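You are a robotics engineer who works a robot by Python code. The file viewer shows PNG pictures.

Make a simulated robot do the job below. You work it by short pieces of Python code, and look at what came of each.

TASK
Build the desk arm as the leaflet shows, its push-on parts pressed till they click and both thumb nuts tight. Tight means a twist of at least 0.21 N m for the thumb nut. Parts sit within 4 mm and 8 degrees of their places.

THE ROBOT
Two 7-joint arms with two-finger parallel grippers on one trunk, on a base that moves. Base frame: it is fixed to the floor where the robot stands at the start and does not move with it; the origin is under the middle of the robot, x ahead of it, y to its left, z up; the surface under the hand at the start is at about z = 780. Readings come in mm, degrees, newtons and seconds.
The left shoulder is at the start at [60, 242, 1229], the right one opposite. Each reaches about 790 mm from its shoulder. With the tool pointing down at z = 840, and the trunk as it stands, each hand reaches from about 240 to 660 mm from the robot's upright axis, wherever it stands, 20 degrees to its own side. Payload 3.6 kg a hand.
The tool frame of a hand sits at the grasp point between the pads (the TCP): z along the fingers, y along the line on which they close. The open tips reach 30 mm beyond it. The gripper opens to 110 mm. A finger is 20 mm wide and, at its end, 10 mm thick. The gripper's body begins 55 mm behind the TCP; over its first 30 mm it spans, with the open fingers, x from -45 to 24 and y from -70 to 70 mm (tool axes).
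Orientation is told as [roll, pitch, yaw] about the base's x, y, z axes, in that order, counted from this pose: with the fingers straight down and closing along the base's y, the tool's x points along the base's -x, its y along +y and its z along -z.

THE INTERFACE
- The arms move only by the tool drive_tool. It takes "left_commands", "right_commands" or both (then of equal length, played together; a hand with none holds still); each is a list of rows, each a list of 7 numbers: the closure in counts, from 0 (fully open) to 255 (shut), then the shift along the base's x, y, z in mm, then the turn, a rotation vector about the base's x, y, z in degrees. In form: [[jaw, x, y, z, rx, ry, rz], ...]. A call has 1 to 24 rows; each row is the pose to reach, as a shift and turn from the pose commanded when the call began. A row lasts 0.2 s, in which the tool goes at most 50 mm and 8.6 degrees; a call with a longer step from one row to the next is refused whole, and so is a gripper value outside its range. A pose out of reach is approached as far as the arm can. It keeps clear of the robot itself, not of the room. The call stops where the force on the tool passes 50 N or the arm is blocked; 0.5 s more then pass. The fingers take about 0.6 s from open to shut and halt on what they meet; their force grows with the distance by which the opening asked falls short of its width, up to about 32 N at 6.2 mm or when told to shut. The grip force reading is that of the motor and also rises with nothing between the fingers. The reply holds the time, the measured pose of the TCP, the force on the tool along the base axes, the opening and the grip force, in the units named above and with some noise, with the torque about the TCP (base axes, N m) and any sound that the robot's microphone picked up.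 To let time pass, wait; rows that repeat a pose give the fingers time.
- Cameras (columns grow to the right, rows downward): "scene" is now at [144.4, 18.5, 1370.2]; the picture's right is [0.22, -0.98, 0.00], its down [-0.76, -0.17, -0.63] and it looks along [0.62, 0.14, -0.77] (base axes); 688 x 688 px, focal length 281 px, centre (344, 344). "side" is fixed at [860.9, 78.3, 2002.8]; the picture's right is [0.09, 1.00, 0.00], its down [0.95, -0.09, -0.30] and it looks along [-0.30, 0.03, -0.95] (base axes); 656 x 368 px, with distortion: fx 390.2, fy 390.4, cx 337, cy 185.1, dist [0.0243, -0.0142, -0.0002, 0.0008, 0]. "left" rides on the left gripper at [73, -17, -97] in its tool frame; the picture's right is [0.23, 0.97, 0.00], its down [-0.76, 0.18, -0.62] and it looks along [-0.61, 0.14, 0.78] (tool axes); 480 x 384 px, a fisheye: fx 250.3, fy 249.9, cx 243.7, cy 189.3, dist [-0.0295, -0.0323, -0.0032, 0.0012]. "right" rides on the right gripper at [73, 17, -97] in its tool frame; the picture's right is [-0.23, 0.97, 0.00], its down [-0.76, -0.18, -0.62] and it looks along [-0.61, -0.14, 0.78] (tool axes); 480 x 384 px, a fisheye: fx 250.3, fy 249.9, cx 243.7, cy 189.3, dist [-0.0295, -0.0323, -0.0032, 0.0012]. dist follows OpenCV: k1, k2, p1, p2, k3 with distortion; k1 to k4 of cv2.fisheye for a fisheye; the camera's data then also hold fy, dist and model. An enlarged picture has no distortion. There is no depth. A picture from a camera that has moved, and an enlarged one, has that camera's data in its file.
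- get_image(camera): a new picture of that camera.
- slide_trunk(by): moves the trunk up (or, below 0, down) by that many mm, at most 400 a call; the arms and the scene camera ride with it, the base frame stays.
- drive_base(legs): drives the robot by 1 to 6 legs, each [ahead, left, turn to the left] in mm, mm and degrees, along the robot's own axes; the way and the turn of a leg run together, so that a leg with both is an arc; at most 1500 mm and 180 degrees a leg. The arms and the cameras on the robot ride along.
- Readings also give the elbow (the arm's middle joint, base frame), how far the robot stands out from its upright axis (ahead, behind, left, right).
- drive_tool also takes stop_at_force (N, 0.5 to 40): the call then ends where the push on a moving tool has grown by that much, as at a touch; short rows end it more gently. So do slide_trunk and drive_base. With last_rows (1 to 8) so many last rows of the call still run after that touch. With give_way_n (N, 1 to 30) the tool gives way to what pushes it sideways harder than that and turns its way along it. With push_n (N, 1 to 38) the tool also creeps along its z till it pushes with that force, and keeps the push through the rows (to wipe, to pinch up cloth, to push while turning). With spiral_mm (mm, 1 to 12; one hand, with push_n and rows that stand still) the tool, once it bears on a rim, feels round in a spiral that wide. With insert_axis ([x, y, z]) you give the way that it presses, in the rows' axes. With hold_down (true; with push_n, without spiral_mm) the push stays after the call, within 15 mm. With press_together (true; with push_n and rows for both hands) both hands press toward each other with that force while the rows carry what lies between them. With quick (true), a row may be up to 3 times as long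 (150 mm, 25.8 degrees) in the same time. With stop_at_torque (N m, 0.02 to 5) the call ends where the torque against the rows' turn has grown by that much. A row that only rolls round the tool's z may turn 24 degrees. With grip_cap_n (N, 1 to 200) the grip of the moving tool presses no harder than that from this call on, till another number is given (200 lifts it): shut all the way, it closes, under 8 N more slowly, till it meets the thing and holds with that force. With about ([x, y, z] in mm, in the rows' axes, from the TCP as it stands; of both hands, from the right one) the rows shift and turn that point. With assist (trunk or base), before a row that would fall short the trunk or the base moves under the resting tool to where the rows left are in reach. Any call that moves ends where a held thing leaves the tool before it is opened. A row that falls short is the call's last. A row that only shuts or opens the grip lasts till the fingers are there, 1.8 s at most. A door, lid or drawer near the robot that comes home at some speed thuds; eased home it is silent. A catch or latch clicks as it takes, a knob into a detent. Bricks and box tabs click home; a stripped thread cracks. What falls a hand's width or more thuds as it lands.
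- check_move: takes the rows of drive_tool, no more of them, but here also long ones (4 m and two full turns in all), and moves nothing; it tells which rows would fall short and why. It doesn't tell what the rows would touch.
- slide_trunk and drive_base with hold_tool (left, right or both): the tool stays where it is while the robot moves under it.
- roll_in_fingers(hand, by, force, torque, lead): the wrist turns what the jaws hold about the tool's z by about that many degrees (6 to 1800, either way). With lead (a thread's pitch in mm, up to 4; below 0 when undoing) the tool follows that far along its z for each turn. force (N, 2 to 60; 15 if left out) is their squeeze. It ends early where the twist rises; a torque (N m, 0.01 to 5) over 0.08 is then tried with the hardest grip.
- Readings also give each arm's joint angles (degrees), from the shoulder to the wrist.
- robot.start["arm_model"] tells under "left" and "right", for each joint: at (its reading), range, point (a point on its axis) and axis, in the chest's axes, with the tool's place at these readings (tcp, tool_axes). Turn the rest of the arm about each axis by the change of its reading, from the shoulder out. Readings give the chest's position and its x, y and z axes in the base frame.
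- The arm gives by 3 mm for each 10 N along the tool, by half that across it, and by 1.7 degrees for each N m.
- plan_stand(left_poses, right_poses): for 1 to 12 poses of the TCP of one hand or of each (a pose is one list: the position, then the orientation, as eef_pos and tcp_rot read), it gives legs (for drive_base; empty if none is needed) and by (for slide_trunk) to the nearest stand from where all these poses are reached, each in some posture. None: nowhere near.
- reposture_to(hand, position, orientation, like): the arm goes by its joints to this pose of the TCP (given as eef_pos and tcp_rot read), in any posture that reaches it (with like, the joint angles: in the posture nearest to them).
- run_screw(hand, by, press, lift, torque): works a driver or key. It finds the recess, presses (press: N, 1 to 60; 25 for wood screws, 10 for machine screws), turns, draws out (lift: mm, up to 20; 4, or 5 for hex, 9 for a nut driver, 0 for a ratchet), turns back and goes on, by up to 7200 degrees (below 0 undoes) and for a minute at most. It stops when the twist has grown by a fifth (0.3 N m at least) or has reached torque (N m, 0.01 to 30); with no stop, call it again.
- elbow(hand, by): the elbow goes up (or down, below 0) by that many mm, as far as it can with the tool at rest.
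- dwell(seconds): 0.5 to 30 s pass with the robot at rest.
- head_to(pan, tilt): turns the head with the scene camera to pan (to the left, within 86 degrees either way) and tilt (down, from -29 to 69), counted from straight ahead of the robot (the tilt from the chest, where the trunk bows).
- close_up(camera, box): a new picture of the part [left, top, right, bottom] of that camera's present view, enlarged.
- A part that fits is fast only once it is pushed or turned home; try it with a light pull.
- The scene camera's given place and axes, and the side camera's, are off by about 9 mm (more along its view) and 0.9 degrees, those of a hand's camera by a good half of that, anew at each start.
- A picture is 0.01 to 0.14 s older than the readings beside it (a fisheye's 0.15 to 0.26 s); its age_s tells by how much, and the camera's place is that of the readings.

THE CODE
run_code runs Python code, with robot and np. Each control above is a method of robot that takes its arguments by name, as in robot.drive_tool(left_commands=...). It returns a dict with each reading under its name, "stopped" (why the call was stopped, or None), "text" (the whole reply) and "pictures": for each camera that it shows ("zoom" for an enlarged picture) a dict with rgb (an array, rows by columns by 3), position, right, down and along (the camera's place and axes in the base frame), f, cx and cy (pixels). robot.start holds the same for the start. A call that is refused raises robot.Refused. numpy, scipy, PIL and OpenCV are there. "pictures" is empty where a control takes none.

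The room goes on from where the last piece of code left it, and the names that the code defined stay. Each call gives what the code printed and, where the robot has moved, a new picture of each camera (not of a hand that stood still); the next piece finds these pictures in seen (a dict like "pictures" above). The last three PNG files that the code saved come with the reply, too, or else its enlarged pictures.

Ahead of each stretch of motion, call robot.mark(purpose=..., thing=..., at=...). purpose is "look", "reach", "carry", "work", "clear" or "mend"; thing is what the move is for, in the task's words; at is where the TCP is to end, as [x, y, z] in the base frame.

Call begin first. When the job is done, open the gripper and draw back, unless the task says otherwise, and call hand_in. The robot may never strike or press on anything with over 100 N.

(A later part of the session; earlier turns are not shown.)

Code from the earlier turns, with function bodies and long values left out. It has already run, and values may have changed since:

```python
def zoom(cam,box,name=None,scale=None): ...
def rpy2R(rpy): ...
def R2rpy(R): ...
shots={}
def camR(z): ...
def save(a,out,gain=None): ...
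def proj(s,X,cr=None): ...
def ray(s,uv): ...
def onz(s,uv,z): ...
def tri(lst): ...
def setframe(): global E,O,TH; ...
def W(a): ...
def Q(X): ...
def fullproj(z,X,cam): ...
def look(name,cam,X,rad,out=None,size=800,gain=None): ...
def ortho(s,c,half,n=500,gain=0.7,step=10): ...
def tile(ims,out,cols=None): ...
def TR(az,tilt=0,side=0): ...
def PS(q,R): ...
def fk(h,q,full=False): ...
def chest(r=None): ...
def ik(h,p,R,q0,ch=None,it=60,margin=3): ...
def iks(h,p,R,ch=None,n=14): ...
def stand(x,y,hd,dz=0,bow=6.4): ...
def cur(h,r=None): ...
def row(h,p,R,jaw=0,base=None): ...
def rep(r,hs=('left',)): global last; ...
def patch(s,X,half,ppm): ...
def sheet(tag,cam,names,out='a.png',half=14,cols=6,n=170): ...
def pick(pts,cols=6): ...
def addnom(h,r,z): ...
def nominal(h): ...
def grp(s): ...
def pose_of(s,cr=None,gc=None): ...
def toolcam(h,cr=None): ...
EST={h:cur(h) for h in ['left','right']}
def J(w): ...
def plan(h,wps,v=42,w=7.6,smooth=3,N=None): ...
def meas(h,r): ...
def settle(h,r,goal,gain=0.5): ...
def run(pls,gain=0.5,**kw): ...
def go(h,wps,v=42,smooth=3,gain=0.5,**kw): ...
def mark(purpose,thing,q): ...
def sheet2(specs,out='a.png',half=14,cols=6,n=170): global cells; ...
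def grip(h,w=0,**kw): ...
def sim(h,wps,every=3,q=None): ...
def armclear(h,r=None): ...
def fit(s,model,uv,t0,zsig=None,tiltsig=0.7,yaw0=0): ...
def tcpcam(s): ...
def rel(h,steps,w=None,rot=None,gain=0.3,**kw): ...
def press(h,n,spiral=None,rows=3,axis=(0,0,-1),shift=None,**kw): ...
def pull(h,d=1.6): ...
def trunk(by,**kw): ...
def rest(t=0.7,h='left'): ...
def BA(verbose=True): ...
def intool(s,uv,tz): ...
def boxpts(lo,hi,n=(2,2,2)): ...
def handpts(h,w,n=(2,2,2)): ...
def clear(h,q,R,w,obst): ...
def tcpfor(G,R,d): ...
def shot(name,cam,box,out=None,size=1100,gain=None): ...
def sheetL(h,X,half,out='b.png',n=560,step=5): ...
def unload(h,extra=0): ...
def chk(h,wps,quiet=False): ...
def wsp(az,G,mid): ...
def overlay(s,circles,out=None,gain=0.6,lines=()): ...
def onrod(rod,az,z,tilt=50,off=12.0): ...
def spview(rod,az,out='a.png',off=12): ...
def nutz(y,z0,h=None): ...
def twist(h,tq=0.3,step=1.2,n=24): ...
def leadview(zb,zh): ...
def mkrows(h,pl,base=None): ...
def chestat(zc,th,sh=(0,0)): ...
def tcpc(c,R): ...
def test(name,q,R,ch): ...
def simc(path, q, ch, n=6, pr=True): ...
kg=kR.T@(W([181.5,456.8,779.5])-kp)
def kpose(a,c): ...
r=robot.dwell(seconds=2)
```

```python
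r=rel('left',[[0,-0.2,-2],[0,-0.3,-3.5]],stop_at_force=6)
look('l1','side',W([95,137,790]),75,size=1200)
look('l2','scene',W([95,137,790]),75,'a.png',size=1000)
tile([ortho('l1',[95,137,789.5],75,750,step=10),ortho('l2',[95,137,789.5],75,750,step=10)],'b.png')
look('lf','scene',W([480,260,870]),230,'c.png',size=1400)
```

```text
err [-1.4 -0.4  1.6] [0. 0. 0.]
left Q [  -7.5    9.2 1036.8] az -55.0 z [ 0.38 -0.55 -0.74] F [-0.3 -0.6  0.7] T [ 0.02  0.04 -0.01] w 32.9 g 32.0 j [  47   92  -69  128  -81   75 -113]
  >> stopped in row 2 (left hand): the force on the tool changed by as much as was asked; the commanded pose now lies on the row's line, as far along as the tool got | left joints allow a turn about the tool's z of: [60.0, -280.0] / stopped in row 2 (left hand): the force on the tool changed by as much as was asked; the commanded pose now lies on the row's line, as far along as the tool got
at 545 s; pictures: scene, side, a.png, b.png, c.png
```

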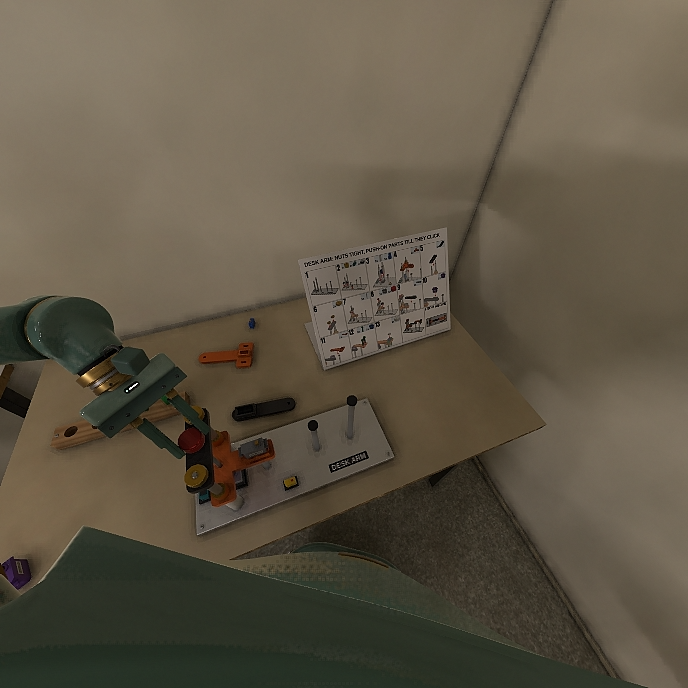

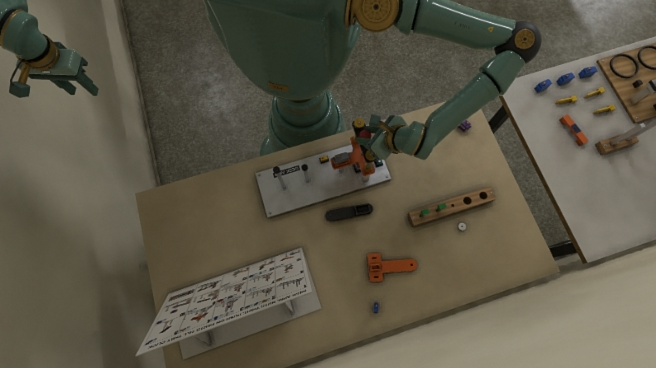

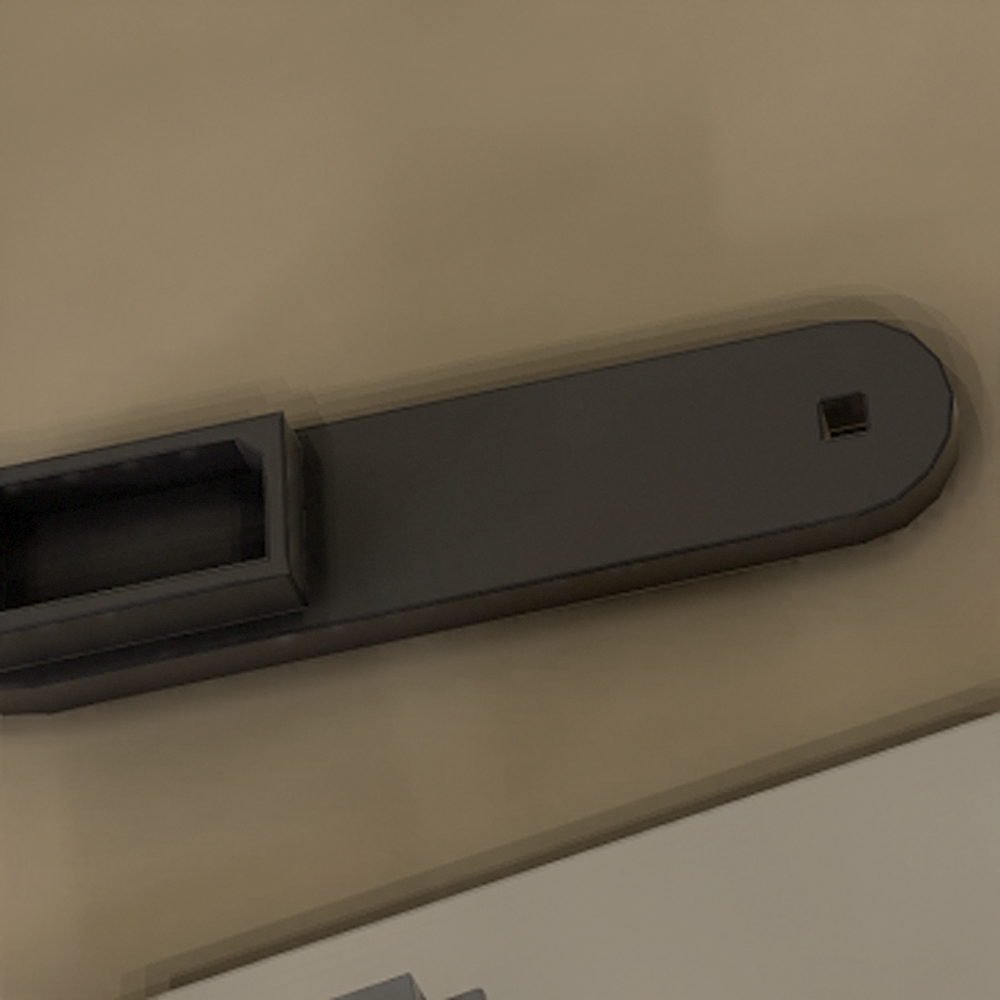

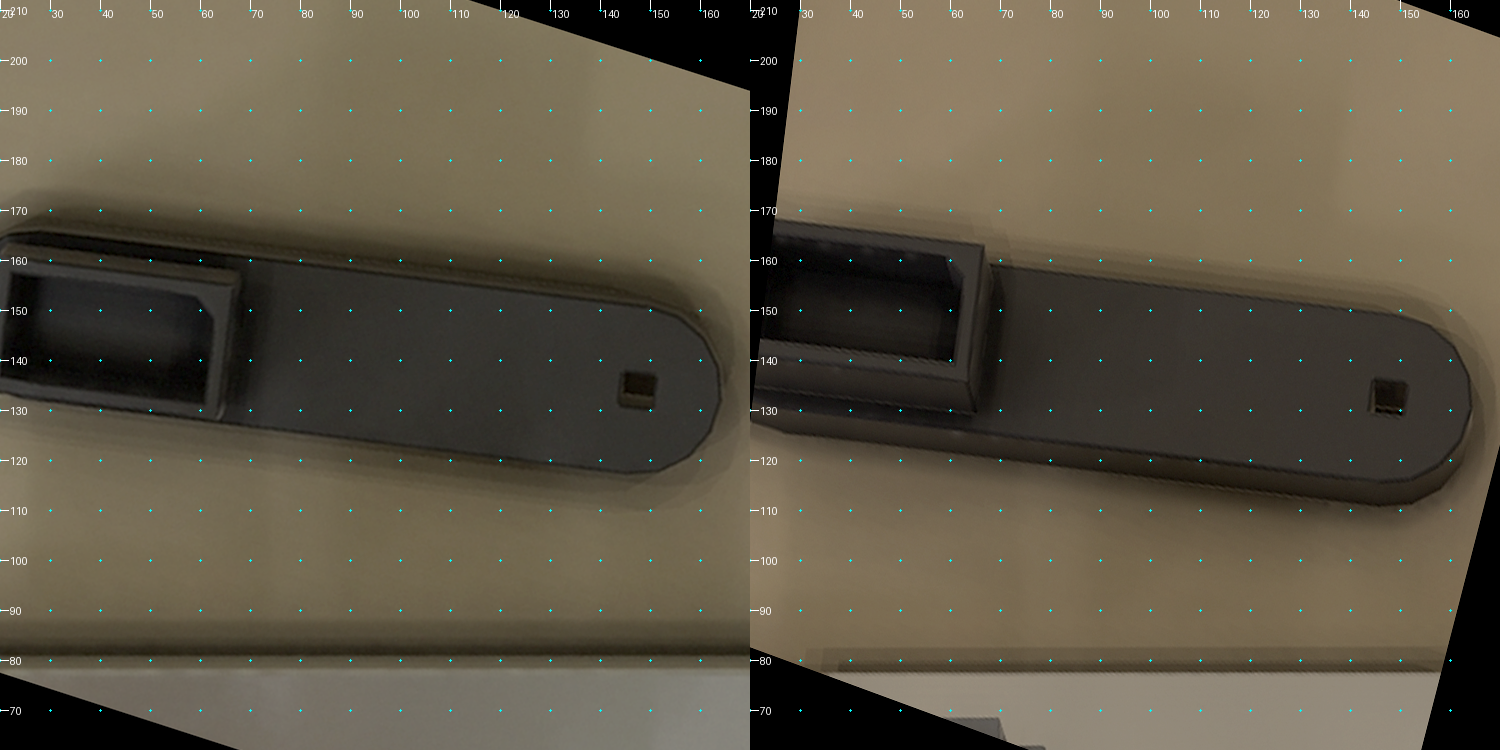

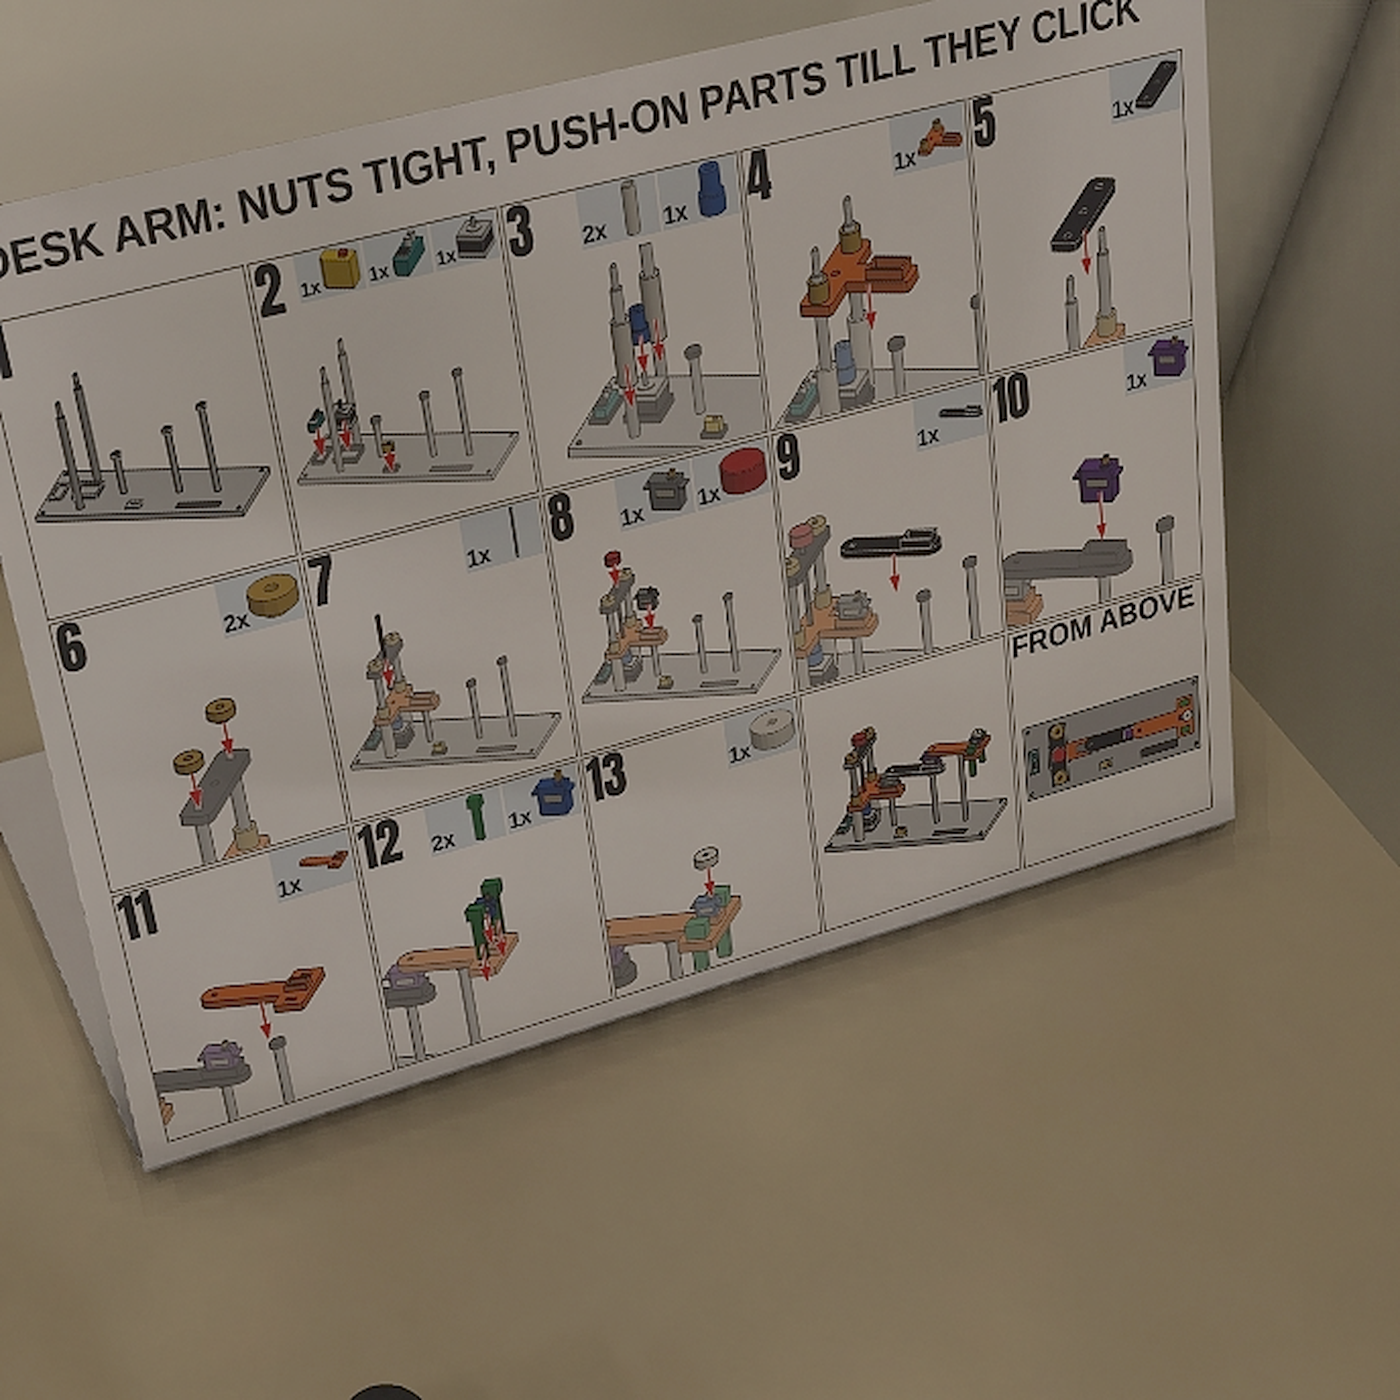

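```python
azl=173.7; hl=np.array([np.cos(np.radians(azl)),np.sin(np.radians(azl)),0])
Pl=np.array([147.5,133.6,811.8])+8*hl; print(Pl)
p0=Q(EST['left'][0])
w5=[(p0+[-4,8,28],TR(-52,40),50,25),([20,60,1065],TR(-10,20),52),([100,120,990],TR(70,0),54),([135,134,880],TR(150),54),(Pl+[0,0,32],TR(azl),54)]
chk('left',w5); q=sim('left',w5,4)
q=simc([(Pl+[0,0,32],TR(azl)),(Pl,TR(azl)),(Pl+[0,0,50],TR(165)),([125,90,960],TR(90)),([92,10,985],TR(10)),([86,0,965],TR(0)),([86,0,952],TR(0))],q,chest())
```

```text
[139.55 134.48 811.8 ]
left 34 rows: every row is in reach
0 [  -8.   11. 1044.] [  47.   93.  -68.  129.  -81.   75. -112.] e0.000 [-326.    1. 1293.]
4 [   2.   36. 1065.] [ 50.  96. -64. 135. -89.  68. -80.] e0.000 [-334.  -10. 1309.]
8 [  25.   63. 1060.] [  52.   89.  -61.  140. -116.   75.  -34.] e0.000 [-317.   13. 1285.]
12 [  54.   85. 1033.] [  53.   75.  -62.  135. -134.   91.   -3.] e0.000 [-274.   51. 1236.]
16 [  83.  107. 1006.] [  55.   62.  -65.  125. -145.  106.   21.] e0.000 [-219.   78. 1198.]
20 [106. 122. 972.] [  52.   53.  -64.  114. -152.  112.   44.] e0.000 [-181.   83. 1166.]
24 [119. 128. 931.] [  44.   47.  -59.  108. -158.  111.   70.] e0.000 [-165.   69. 1130.]
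28 [132. 133. 889.] [  39.   42.  -56.  100. -163.  108.   98.] e0.001 [-146.   55. 1101.]
32 [139. 134. 848.] [  38.   38.  -57.   93. -163.  101.  126.] e0.000 [-132.   46. 1086.]
33 [140. 134. 844.] [  37.   38.  -57.   92. -163.  101.  129.] e0.000 [-131.   45. 1085.]
   [140. 134. 812.] [  35.   35.  -57.   86. -163.   95.  129.] 0.0003 [-123.   35. 1073.]
   [140. 134. 862.] [  40.   40.  -60.   95. -161.  102.  122.] 0.0006 [-135.   55. 1097.]
   [125  90 960] [  59.   51.  -76.  117. -149.  106.   63.] 0.0 [-163.   94. 1176.]
   [ 92  10 985] [  71.   56.  -93.  136. -146.  101.    3.] 0.0 [-179.  103. 1217.]
   [ 86   0 965] [  70.   56.  -97.  137. -149.   98.   -4.] 0.0001 [-179.  101. 1210.]
   [ 86   0 952] [  68.   56.  -98.  135. -151.   97.   -4.] 0.0 [-179.  100. 1204.]
at 545 s; pictures: scene, side
```

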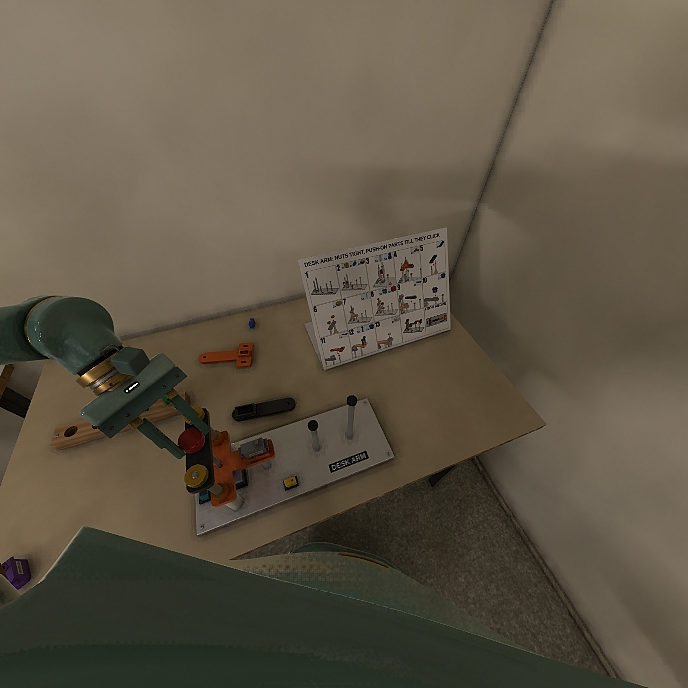

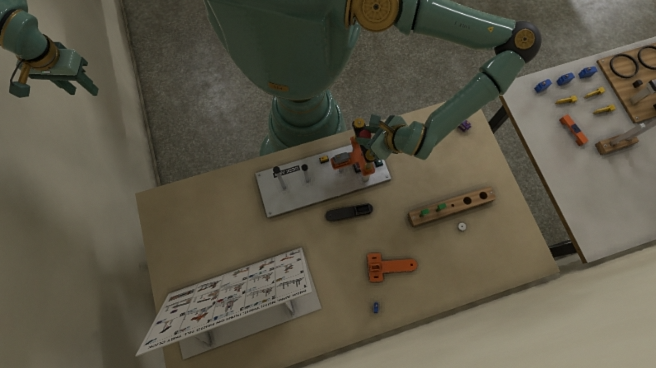

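```python
w5=[(p0+[-4,8,28],TR(-52,40),50,25),([20,60,1065],TR(-10,20),52),([100,120,1000],TR(70,0),54),(Pl+[0,0,78],TR(azl),54)]
if chk('left',w5):
    mark('clear','red knob',p0+[-4,8,28])
    grip('left',46)
    mark('reach','black link',Pl)
    go('left',w5); armclear('left')
    r=robot.elbow(hand='left',by=70); settle('left',r,EST['left'],0.5); rep(r,('left',)); armclear('left'); rest(0.6)
    look('held','left',W([110,137,790]),75,'a.png',size=1000); print('tcp',Q(tcpcam('held')[0]).round(1))
    tile([ortho('held',[110,137,788],60,900,step=10,gain=0.55)],'b.png')
    look('sc','scene',W([0,0,1005]),70,'c.png',size=700)
```

```text
left 34 rows: every row is in reach
   err [ 0.2  0.3 -0.4] [-0.   0.1  0. ]
left Q [  -7.3    9.5 1036.4] az -55.0 z [ 0.38 -0.55 -0.74] F [-0.  -0.6  0. ] T [-0.    0.03 -0.01] w 46.0 g 0.1 j [  47   91  -69  128  -81   75 -113]
  >> None | left joints allow a turn about the tool's z of: [60.0, -280.0]
   err [0.3 0.2 0.1] [-0.2  0.1  0. ]
left Q [  83.9  107.9 1013.4] az 53.7 z [ 0.07  0.03 -1.  ] F [ 0.6  0.1 -0.1] T [0.03 0.   0.  ] w 53.1 g 0.2 j [  56   62  -65  125 -144  107   21]
  >> None | left joints allow a turn about the tool's z of: [210.0, -170.0]
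   err [0.4 0.2 0.8] [-0.2  0.3 -0.2]
left Q [140.  134.7 890.6] az 173.5 z [-0.01 -0.   -1.  ] F [ 0.4  0.2 -0.1] T [-0.01  0.02  0.  ] w 53.1 g 0.0 j [  51   44  -71   99 -152   99  137]
  >> None | left joints allow a turn about the tool's z of: [340.0, -40.0]
elbow [-140.   82. 1137.] wrist [ 140.  134. 1080.] forearm axis to rods [187. 116.]
   err [0.5 0.3 0.8] [ 0.   0.1 -0.1]
left Q [140.2 134.8 891. ] az 173.5 z [-0.01 -0.   -1.  ] F [-0.1  0.4 -0.4] T [ 0.01 -0.   -0.01] w 53.1 g 0.0 j [  73   45 -102   99 -132   79  153]
elbow [-121.  115. 1204.] wrist [ 140.  134. 1081.] forearm axis to rods [219. 149.]
   err [0.3 0.4 0.1] [-0.1  0.1 -0.1]
left Q [140.3 135.1 890.7] az 173.5 z [-0.01 -0.   -1.  ] F [-0.3 -0.   0. ] T [-0.02 -0.02  0.  ] w 53.1 g 0.1 j [  73   45 -102   99 -132   79  153]
tcp [140.2 135.  890.7]
at 556 s; pictures: scene, left, side, a.png, b.png, c.png
```

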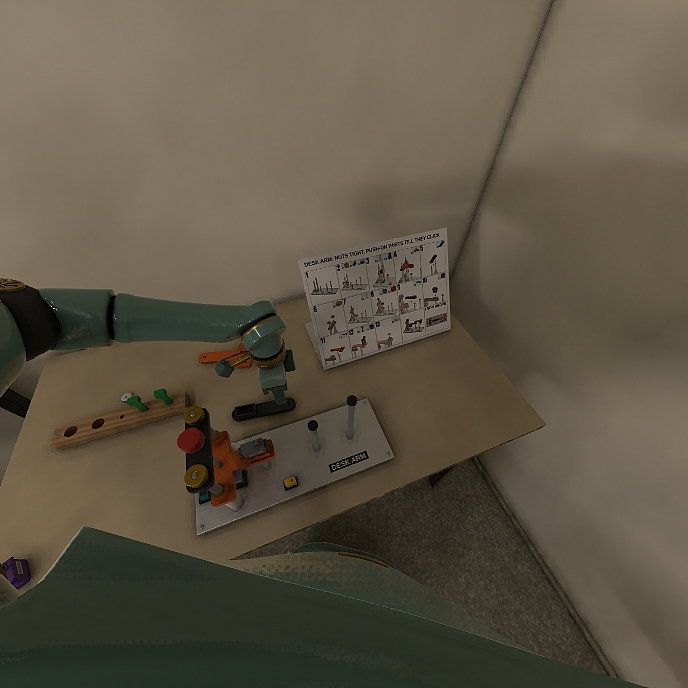

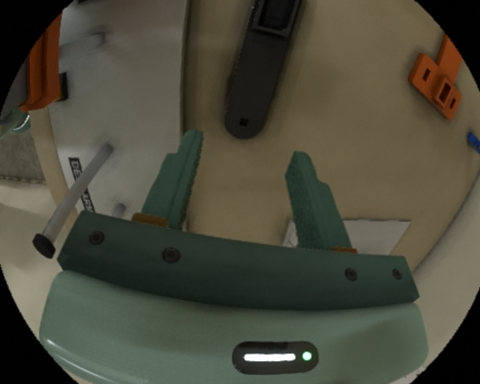

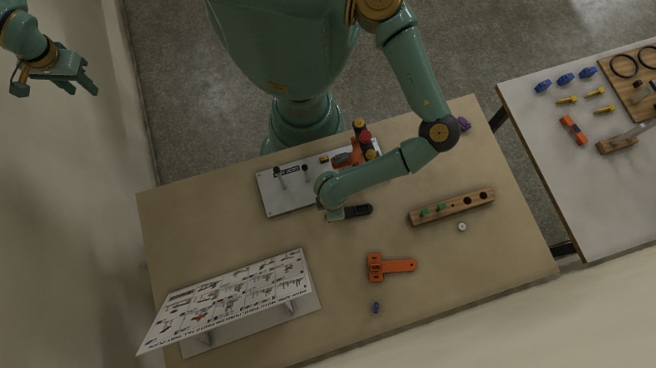

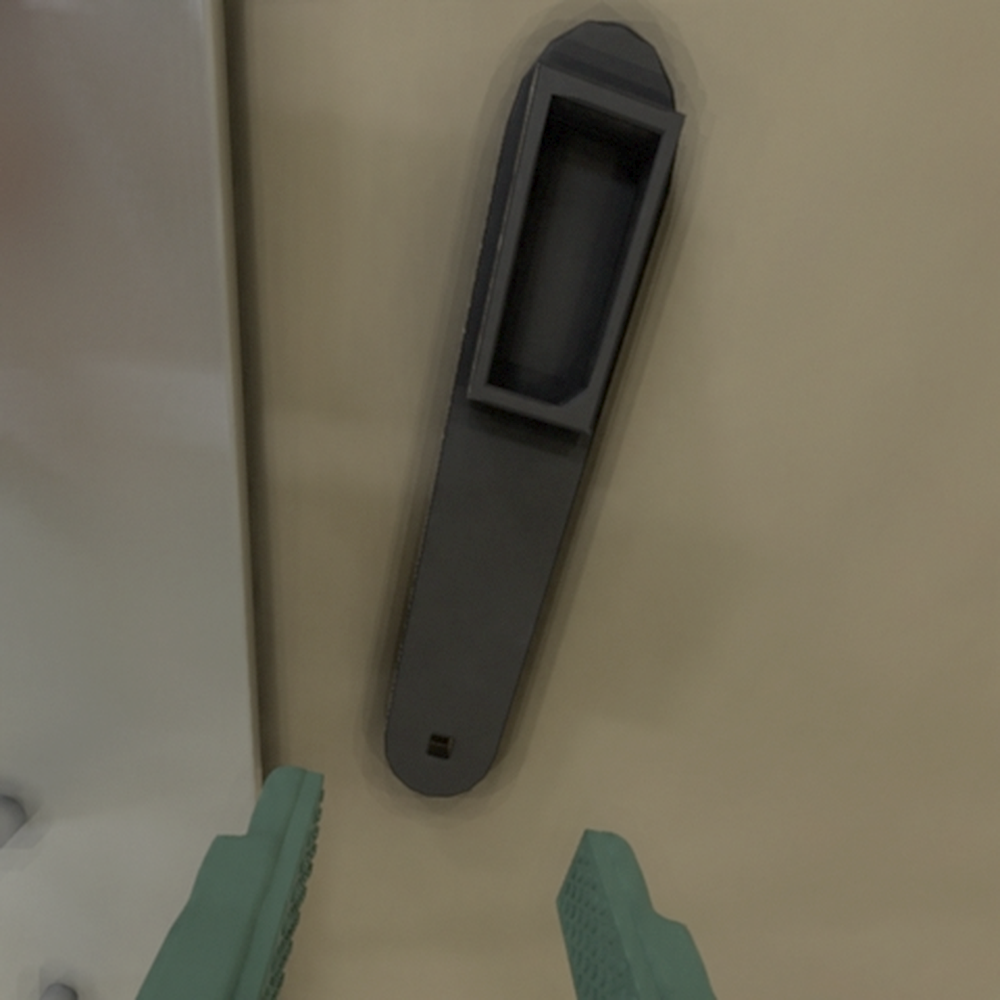

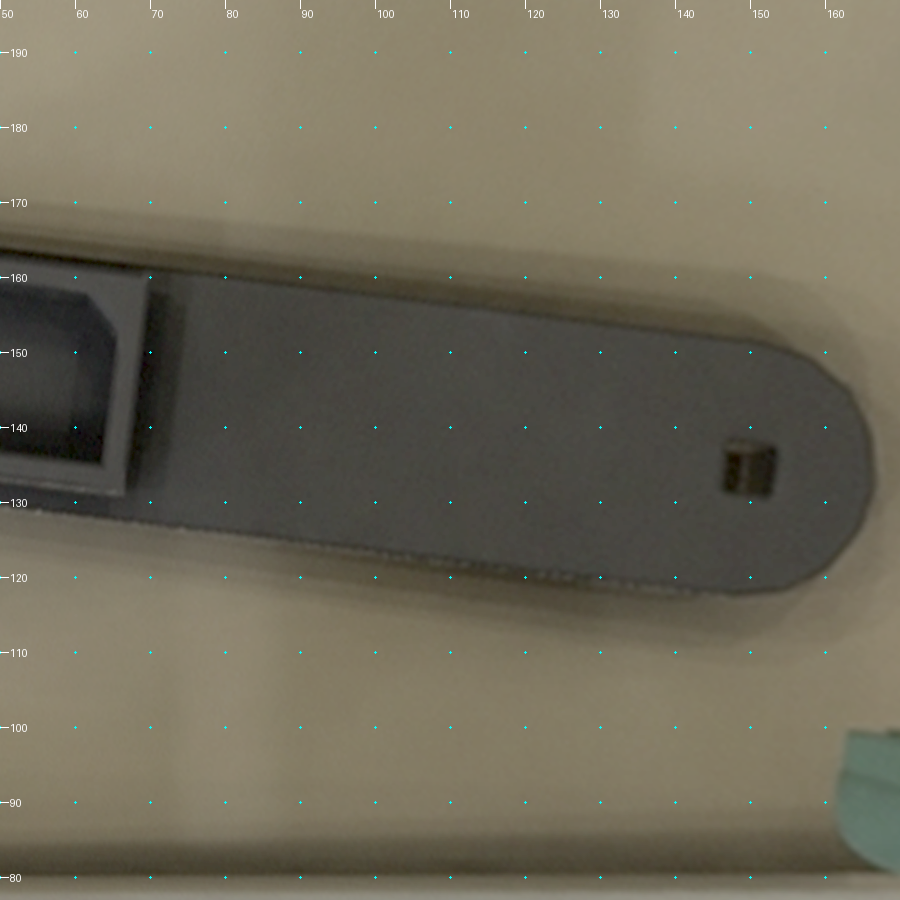

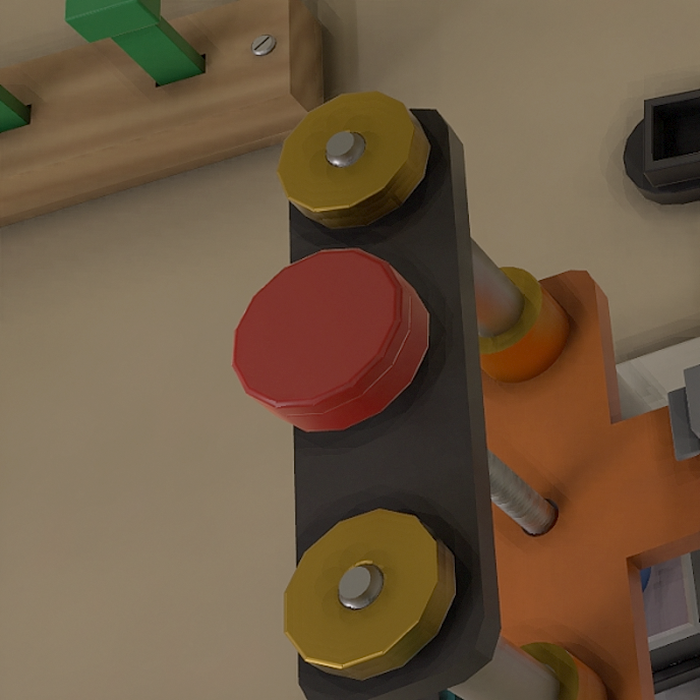

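```python
Pl=np.array([141.0,135.2,811.6])
w6=[(Pl+[0,0,14],TR(173.2),48,30),(Pl,TR(173.2),44,7)]
if chk('left',w6):
    go('left',w6); armclear('left'); grip('left',0)
    look('held','left',W([125,137,790]),50,'a.png',size=900); print('tcp',Q(tcpcam('held')[0]).round(1))
    tile([ortho('held',[135,136,788.5],35,700,step=5,gain=0.5)],'b.png')
    lp,lR=EST['left']
```

```text
left 7 rows: every row is in reach
   err [-0.4 -1.5 -1.2] [ 0.2 -0.   0.3]
left Q [140.6 133.7 810.4] az 173.5 z [ 0.  0. -1.] F [ 0.  -0.7 -0.2] T [ 0.   -0.03  0.02] w 44.1 g 0.1 j [  65   39 -103   86 -133   69  154]
  >> None | left joints allow a turn about the tool's z of: [340.0, -40.0]
elbow [-102.  102. 1161.] wrist [ 140.  133. 1002.] forearm axis to rods [185. 102.]
   err [-1.1 -1.1 -0.1] [ 0.1 -0.   0.1]
left Q [139.7 133.4 810.9] az 173.5 z [ 0.  0. -1.] F [ 0.1 -0.1  0.2] T [-0.01 -0.01 -0.01] w 32.7 g 32.2 j [  65   39 -103   87 -133   69  154]
  >> None | left joints allow a turn about the tool's z of: [340.0, -40.0]
tcp [140.5 134.1 811. ]
at 559 s; pictures: scene, left, side, a.png, b.png
```

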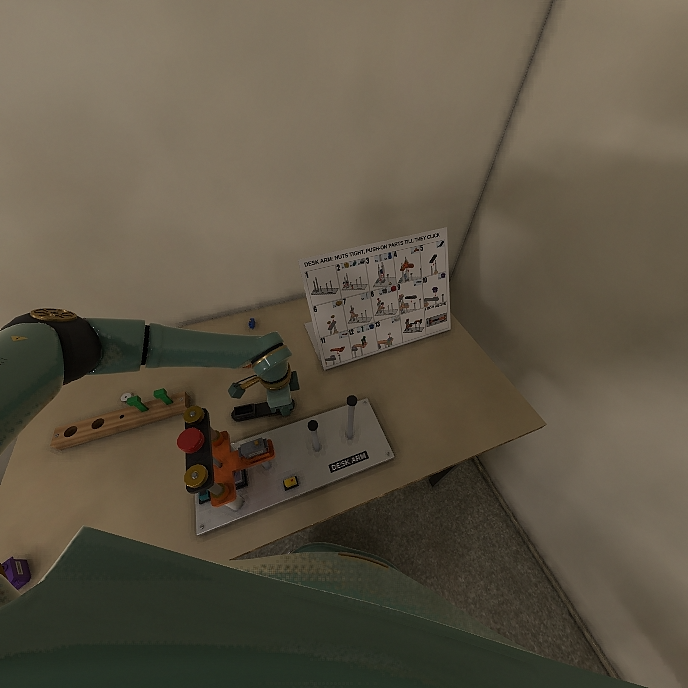

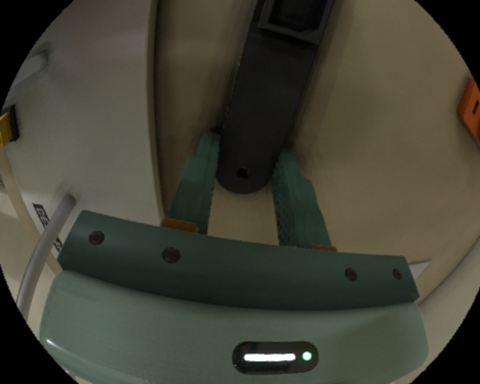

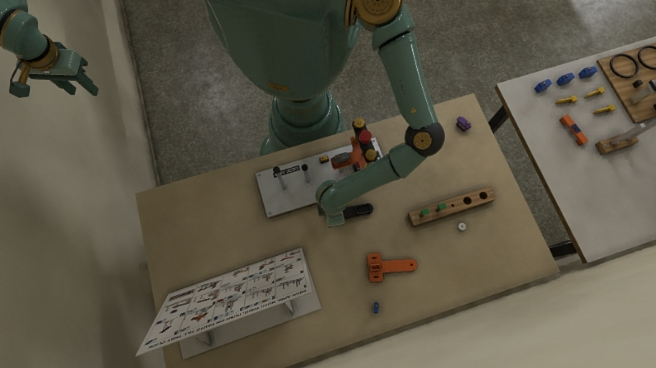

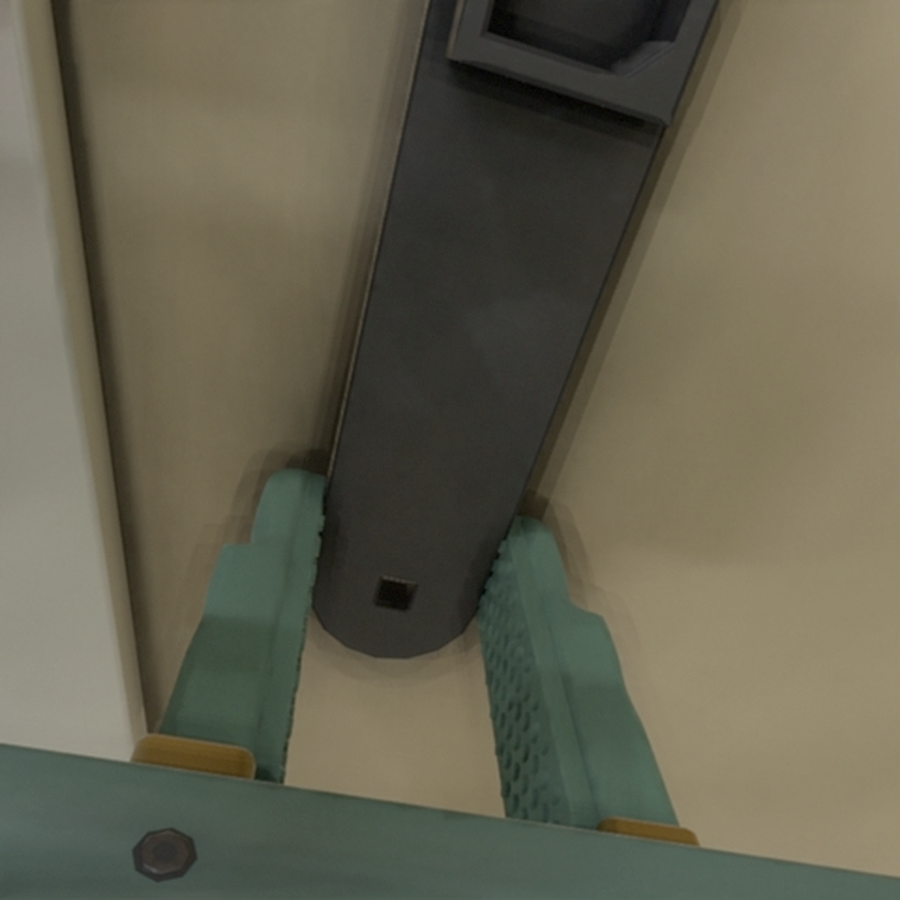

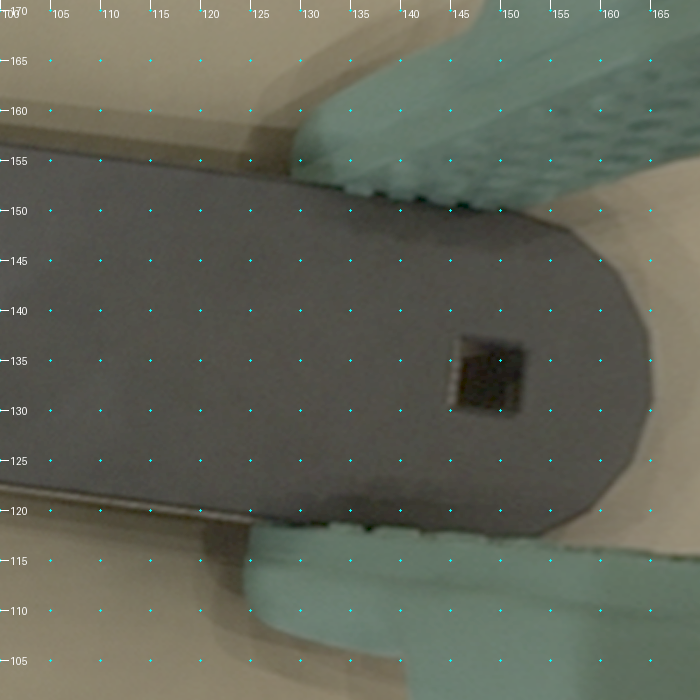

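```python
lg=lR.T@(W([148.7,133.3,779.5])-lp); print(lg)
look('sv','scene',W([77,0,922]),25,size=600); look('sv2','side',W([77,0,922]),25,size=600)
w7=[([140,134,850],TR(171),None,25),([132,115,945],TR(115)),([100,40,990],TR(30)),([86,0.4,985],TR(0.5)),([86,0.4,973],TR(0.5),None,10)]
if chk('left',w7):
    mark('carry','black link',[86,0.4,953])
    run({'left':plan('left',w7,w=8.2)}); armclear('left'); rest(0.8)
    print('hole',Q(EST['left'][0]+EST['left'][1]@lg).round(1))
    look('held','left',W([90,0,940]),50,'a.png',size=900); print('tcp',Q(tcpcam('held')[0]).round(1))
    look('sc','scene',W([120,0,935]),85,'b.png',size=1000)
    look('rr','right',W([120,0,935]),70,'c.png',size=900)
```

```text
[-8.28  0.04 31.47]
left 28 rows: every row is in reach
   err [-0.5 -0.6 -0.2] [-0.3  0.2 -0.1]
left Q [121.   89.9 959.5] az 87.2 z [-0.   -0.01 -1.  ] F [-0.6 -0.2 -0.5] T [-0.03 -0.02 -0.01] w 32.7 g 31.8 j [  93   49 -118  118 -126   77   79]
  >> None | left joints allow a turn about the tool's z of: [260.0, -120.0]
   err [ 0.1  0.5 -1. ] [-0.1  0.2  0.3]
left Q [ 86.1   0.9 972. ] az 0.8 z [-0. -0. -1.] F [ 0.1 -0.2  0.3] T [ 0.    0.   -0.02] w 32.7 g 32.0 j [  98   49 -128  137 -136   76   14]
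  >> None | left joints allow a turn about the tool's z of: [200.0, -190.0]
elbow [-135.  124. 1298.] wrist [  87.    0. 1163.] forearm axis to rods [186. 186.]
   err [-0.   0.6 -0.1] [-0.  -0.   0.1]
left Q [ 86.    1.2 972.4] az 0.8 z [-0. -0. -1.] F [0.  0.6 0. ] T [0.02 0.05 0.02] w 32.7 g 31.9 j [  98   49 -128  137 -136   76   14]
hole [ 77.7   0.8 941. ]
tcp [ 86.    1.  972.4]
at 566 s; pictures: scene, left, side, a.png, b.png, c.png
```

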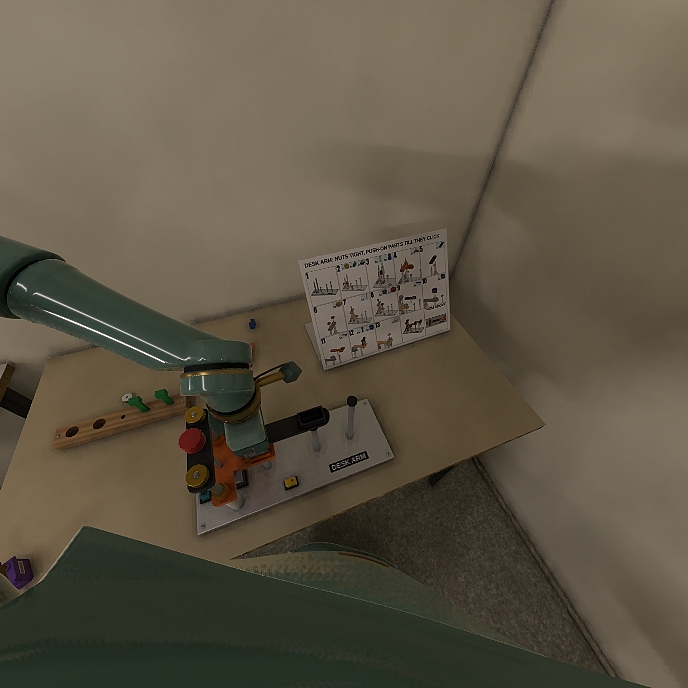

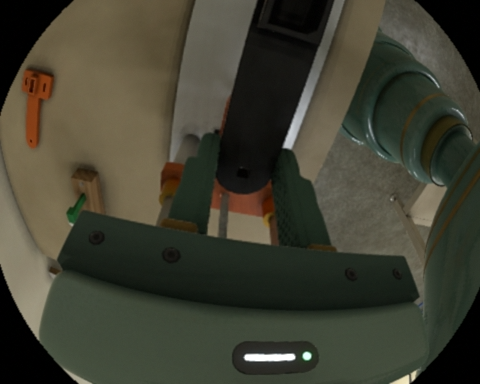

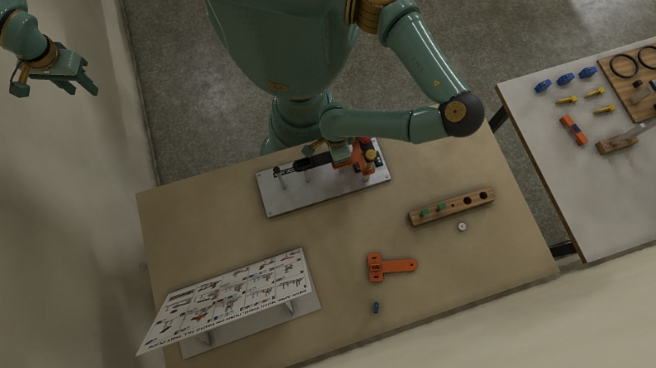

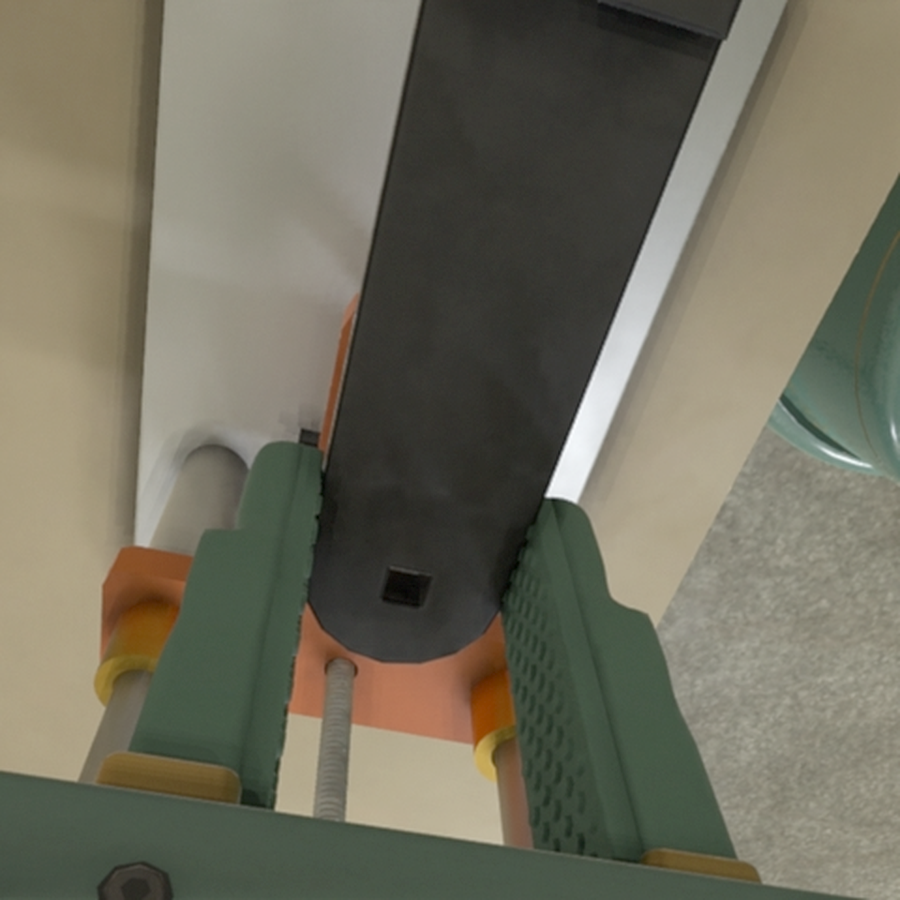

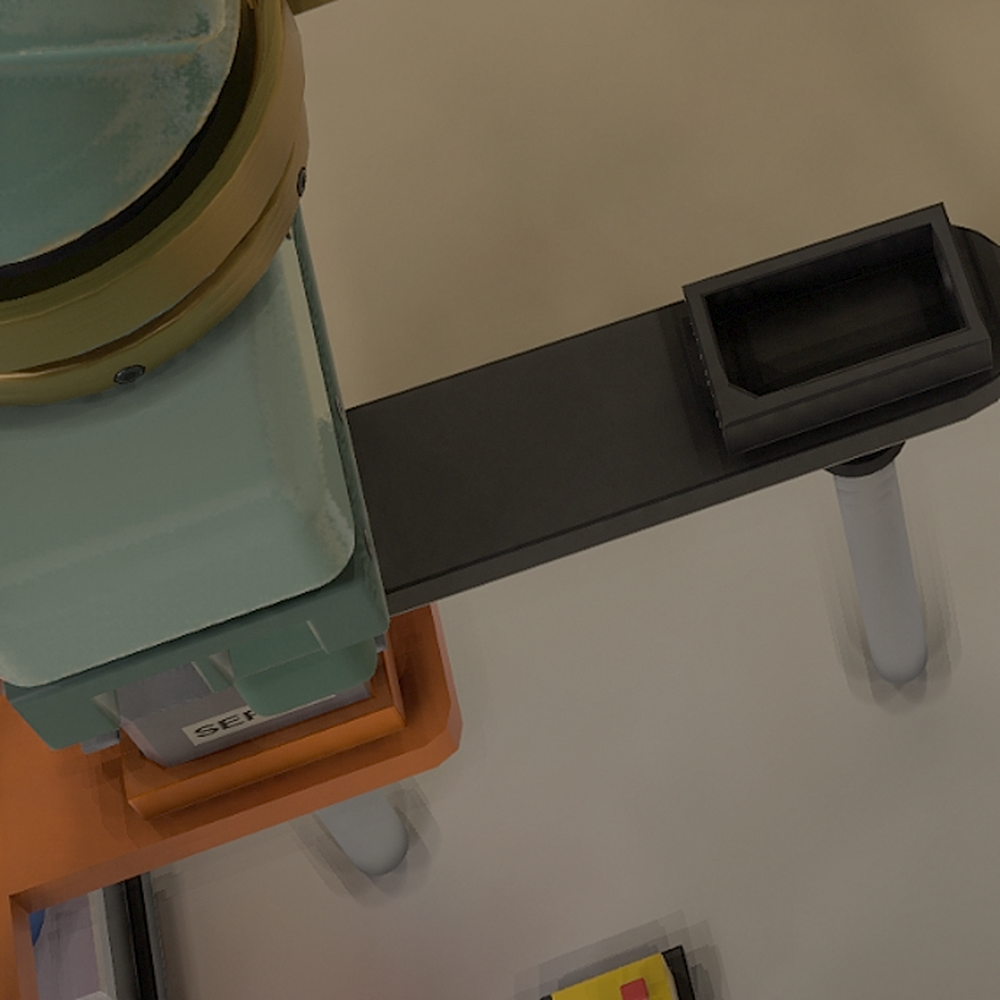

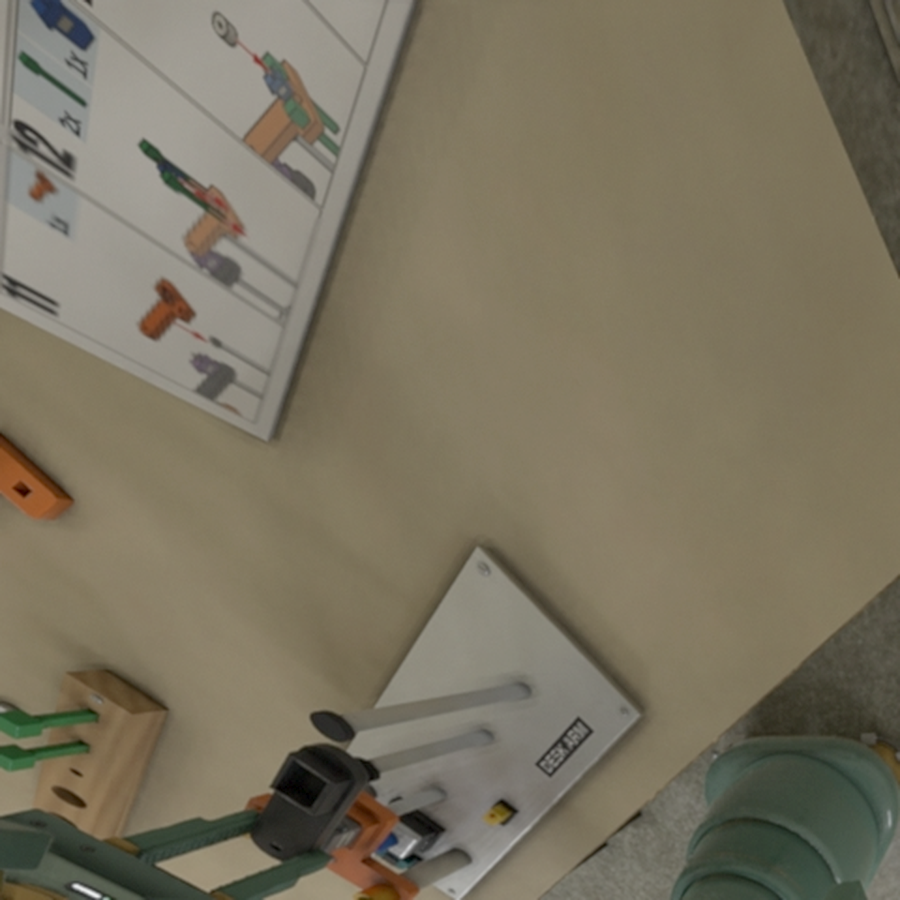

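```python
tile([ortho('sv',[77,0,928],15,400,step=5),ortho('sv2',[77,0,928],15,400,step=5),ortho('held',[77,0,950],20,400,step=5,gain=0.5),ortho('held',[0,0,881],20,400,step=5),
      ortho('sc',[180,0,963],30,400,step=5,gain=0.5),ortho('held',[130,0,950],35,400,step=5,gain=0.5),ortho('sc',[130,0,950],35,400,step=5,gain=0.5),ortho('held',[0,50,897],20,400,step=5)],'a.png',4)
```

```text
at 566 s; pictures: a.png
```

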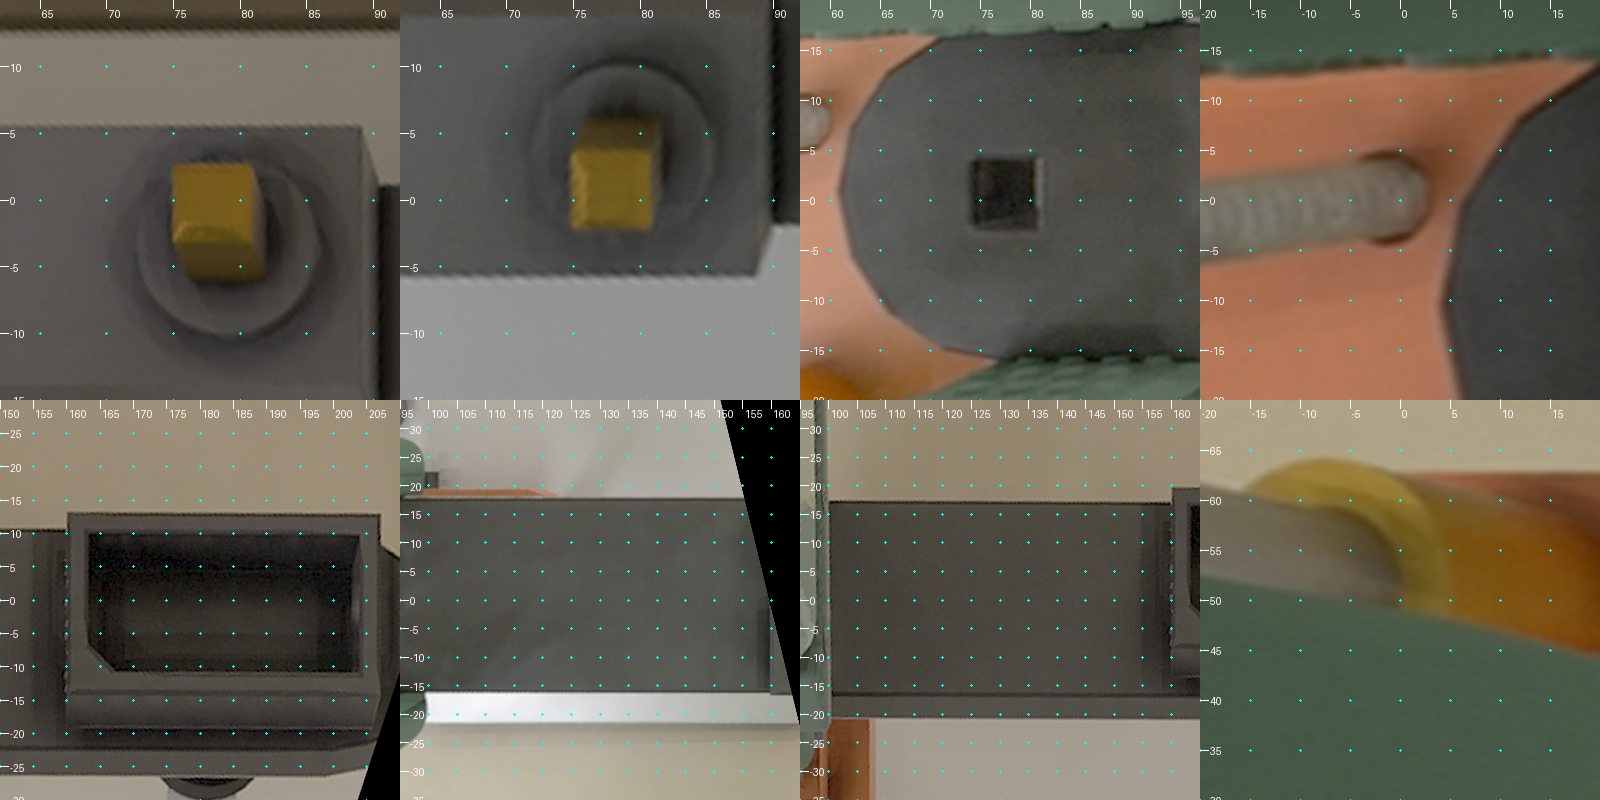

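```python
mark('work','black link',[86,0.5,952.5])
r=rel('left',[[0.1,-0.3,-v] for v in(4,8,11,13.5,16,18.5,21,23)],stop_at_force=5)
print('hole',Q(EST['left'][0]+EST['left'][1]@lg).round(1))
look('held','left',W([80,0,930]),30,'a.png',size=600)
```

```text
err [ 0.4 -0.4  2.7] [-0.  -0.1 -0. ]
left Q [ 86.5   0.3 952.1] az 0.7 z [ 0. -0. -1.] F [-0.9  1.3  1.9] T [-0.06 -0.02 -0.01] w 32.7 g 31.7 j [  95   48 -129  135 -139   75   15]
  >> stopped in row 8 (left hand): the force on the tool changed by as much as was asked; the commanded pose now lies on the row's line, as far along as the tool got | left joints allow a turn about the tool's z of: [200.0, -190.0] / heard: snap / stopped in row 8 (left hand): the force on the tool changed by as much as was asked; the commanded pose now lies on the row's line, as far along as the tool got
hole [ 78.3   0.1 920.6]
at 568 s; pictures: scene, left, side, a.png
```

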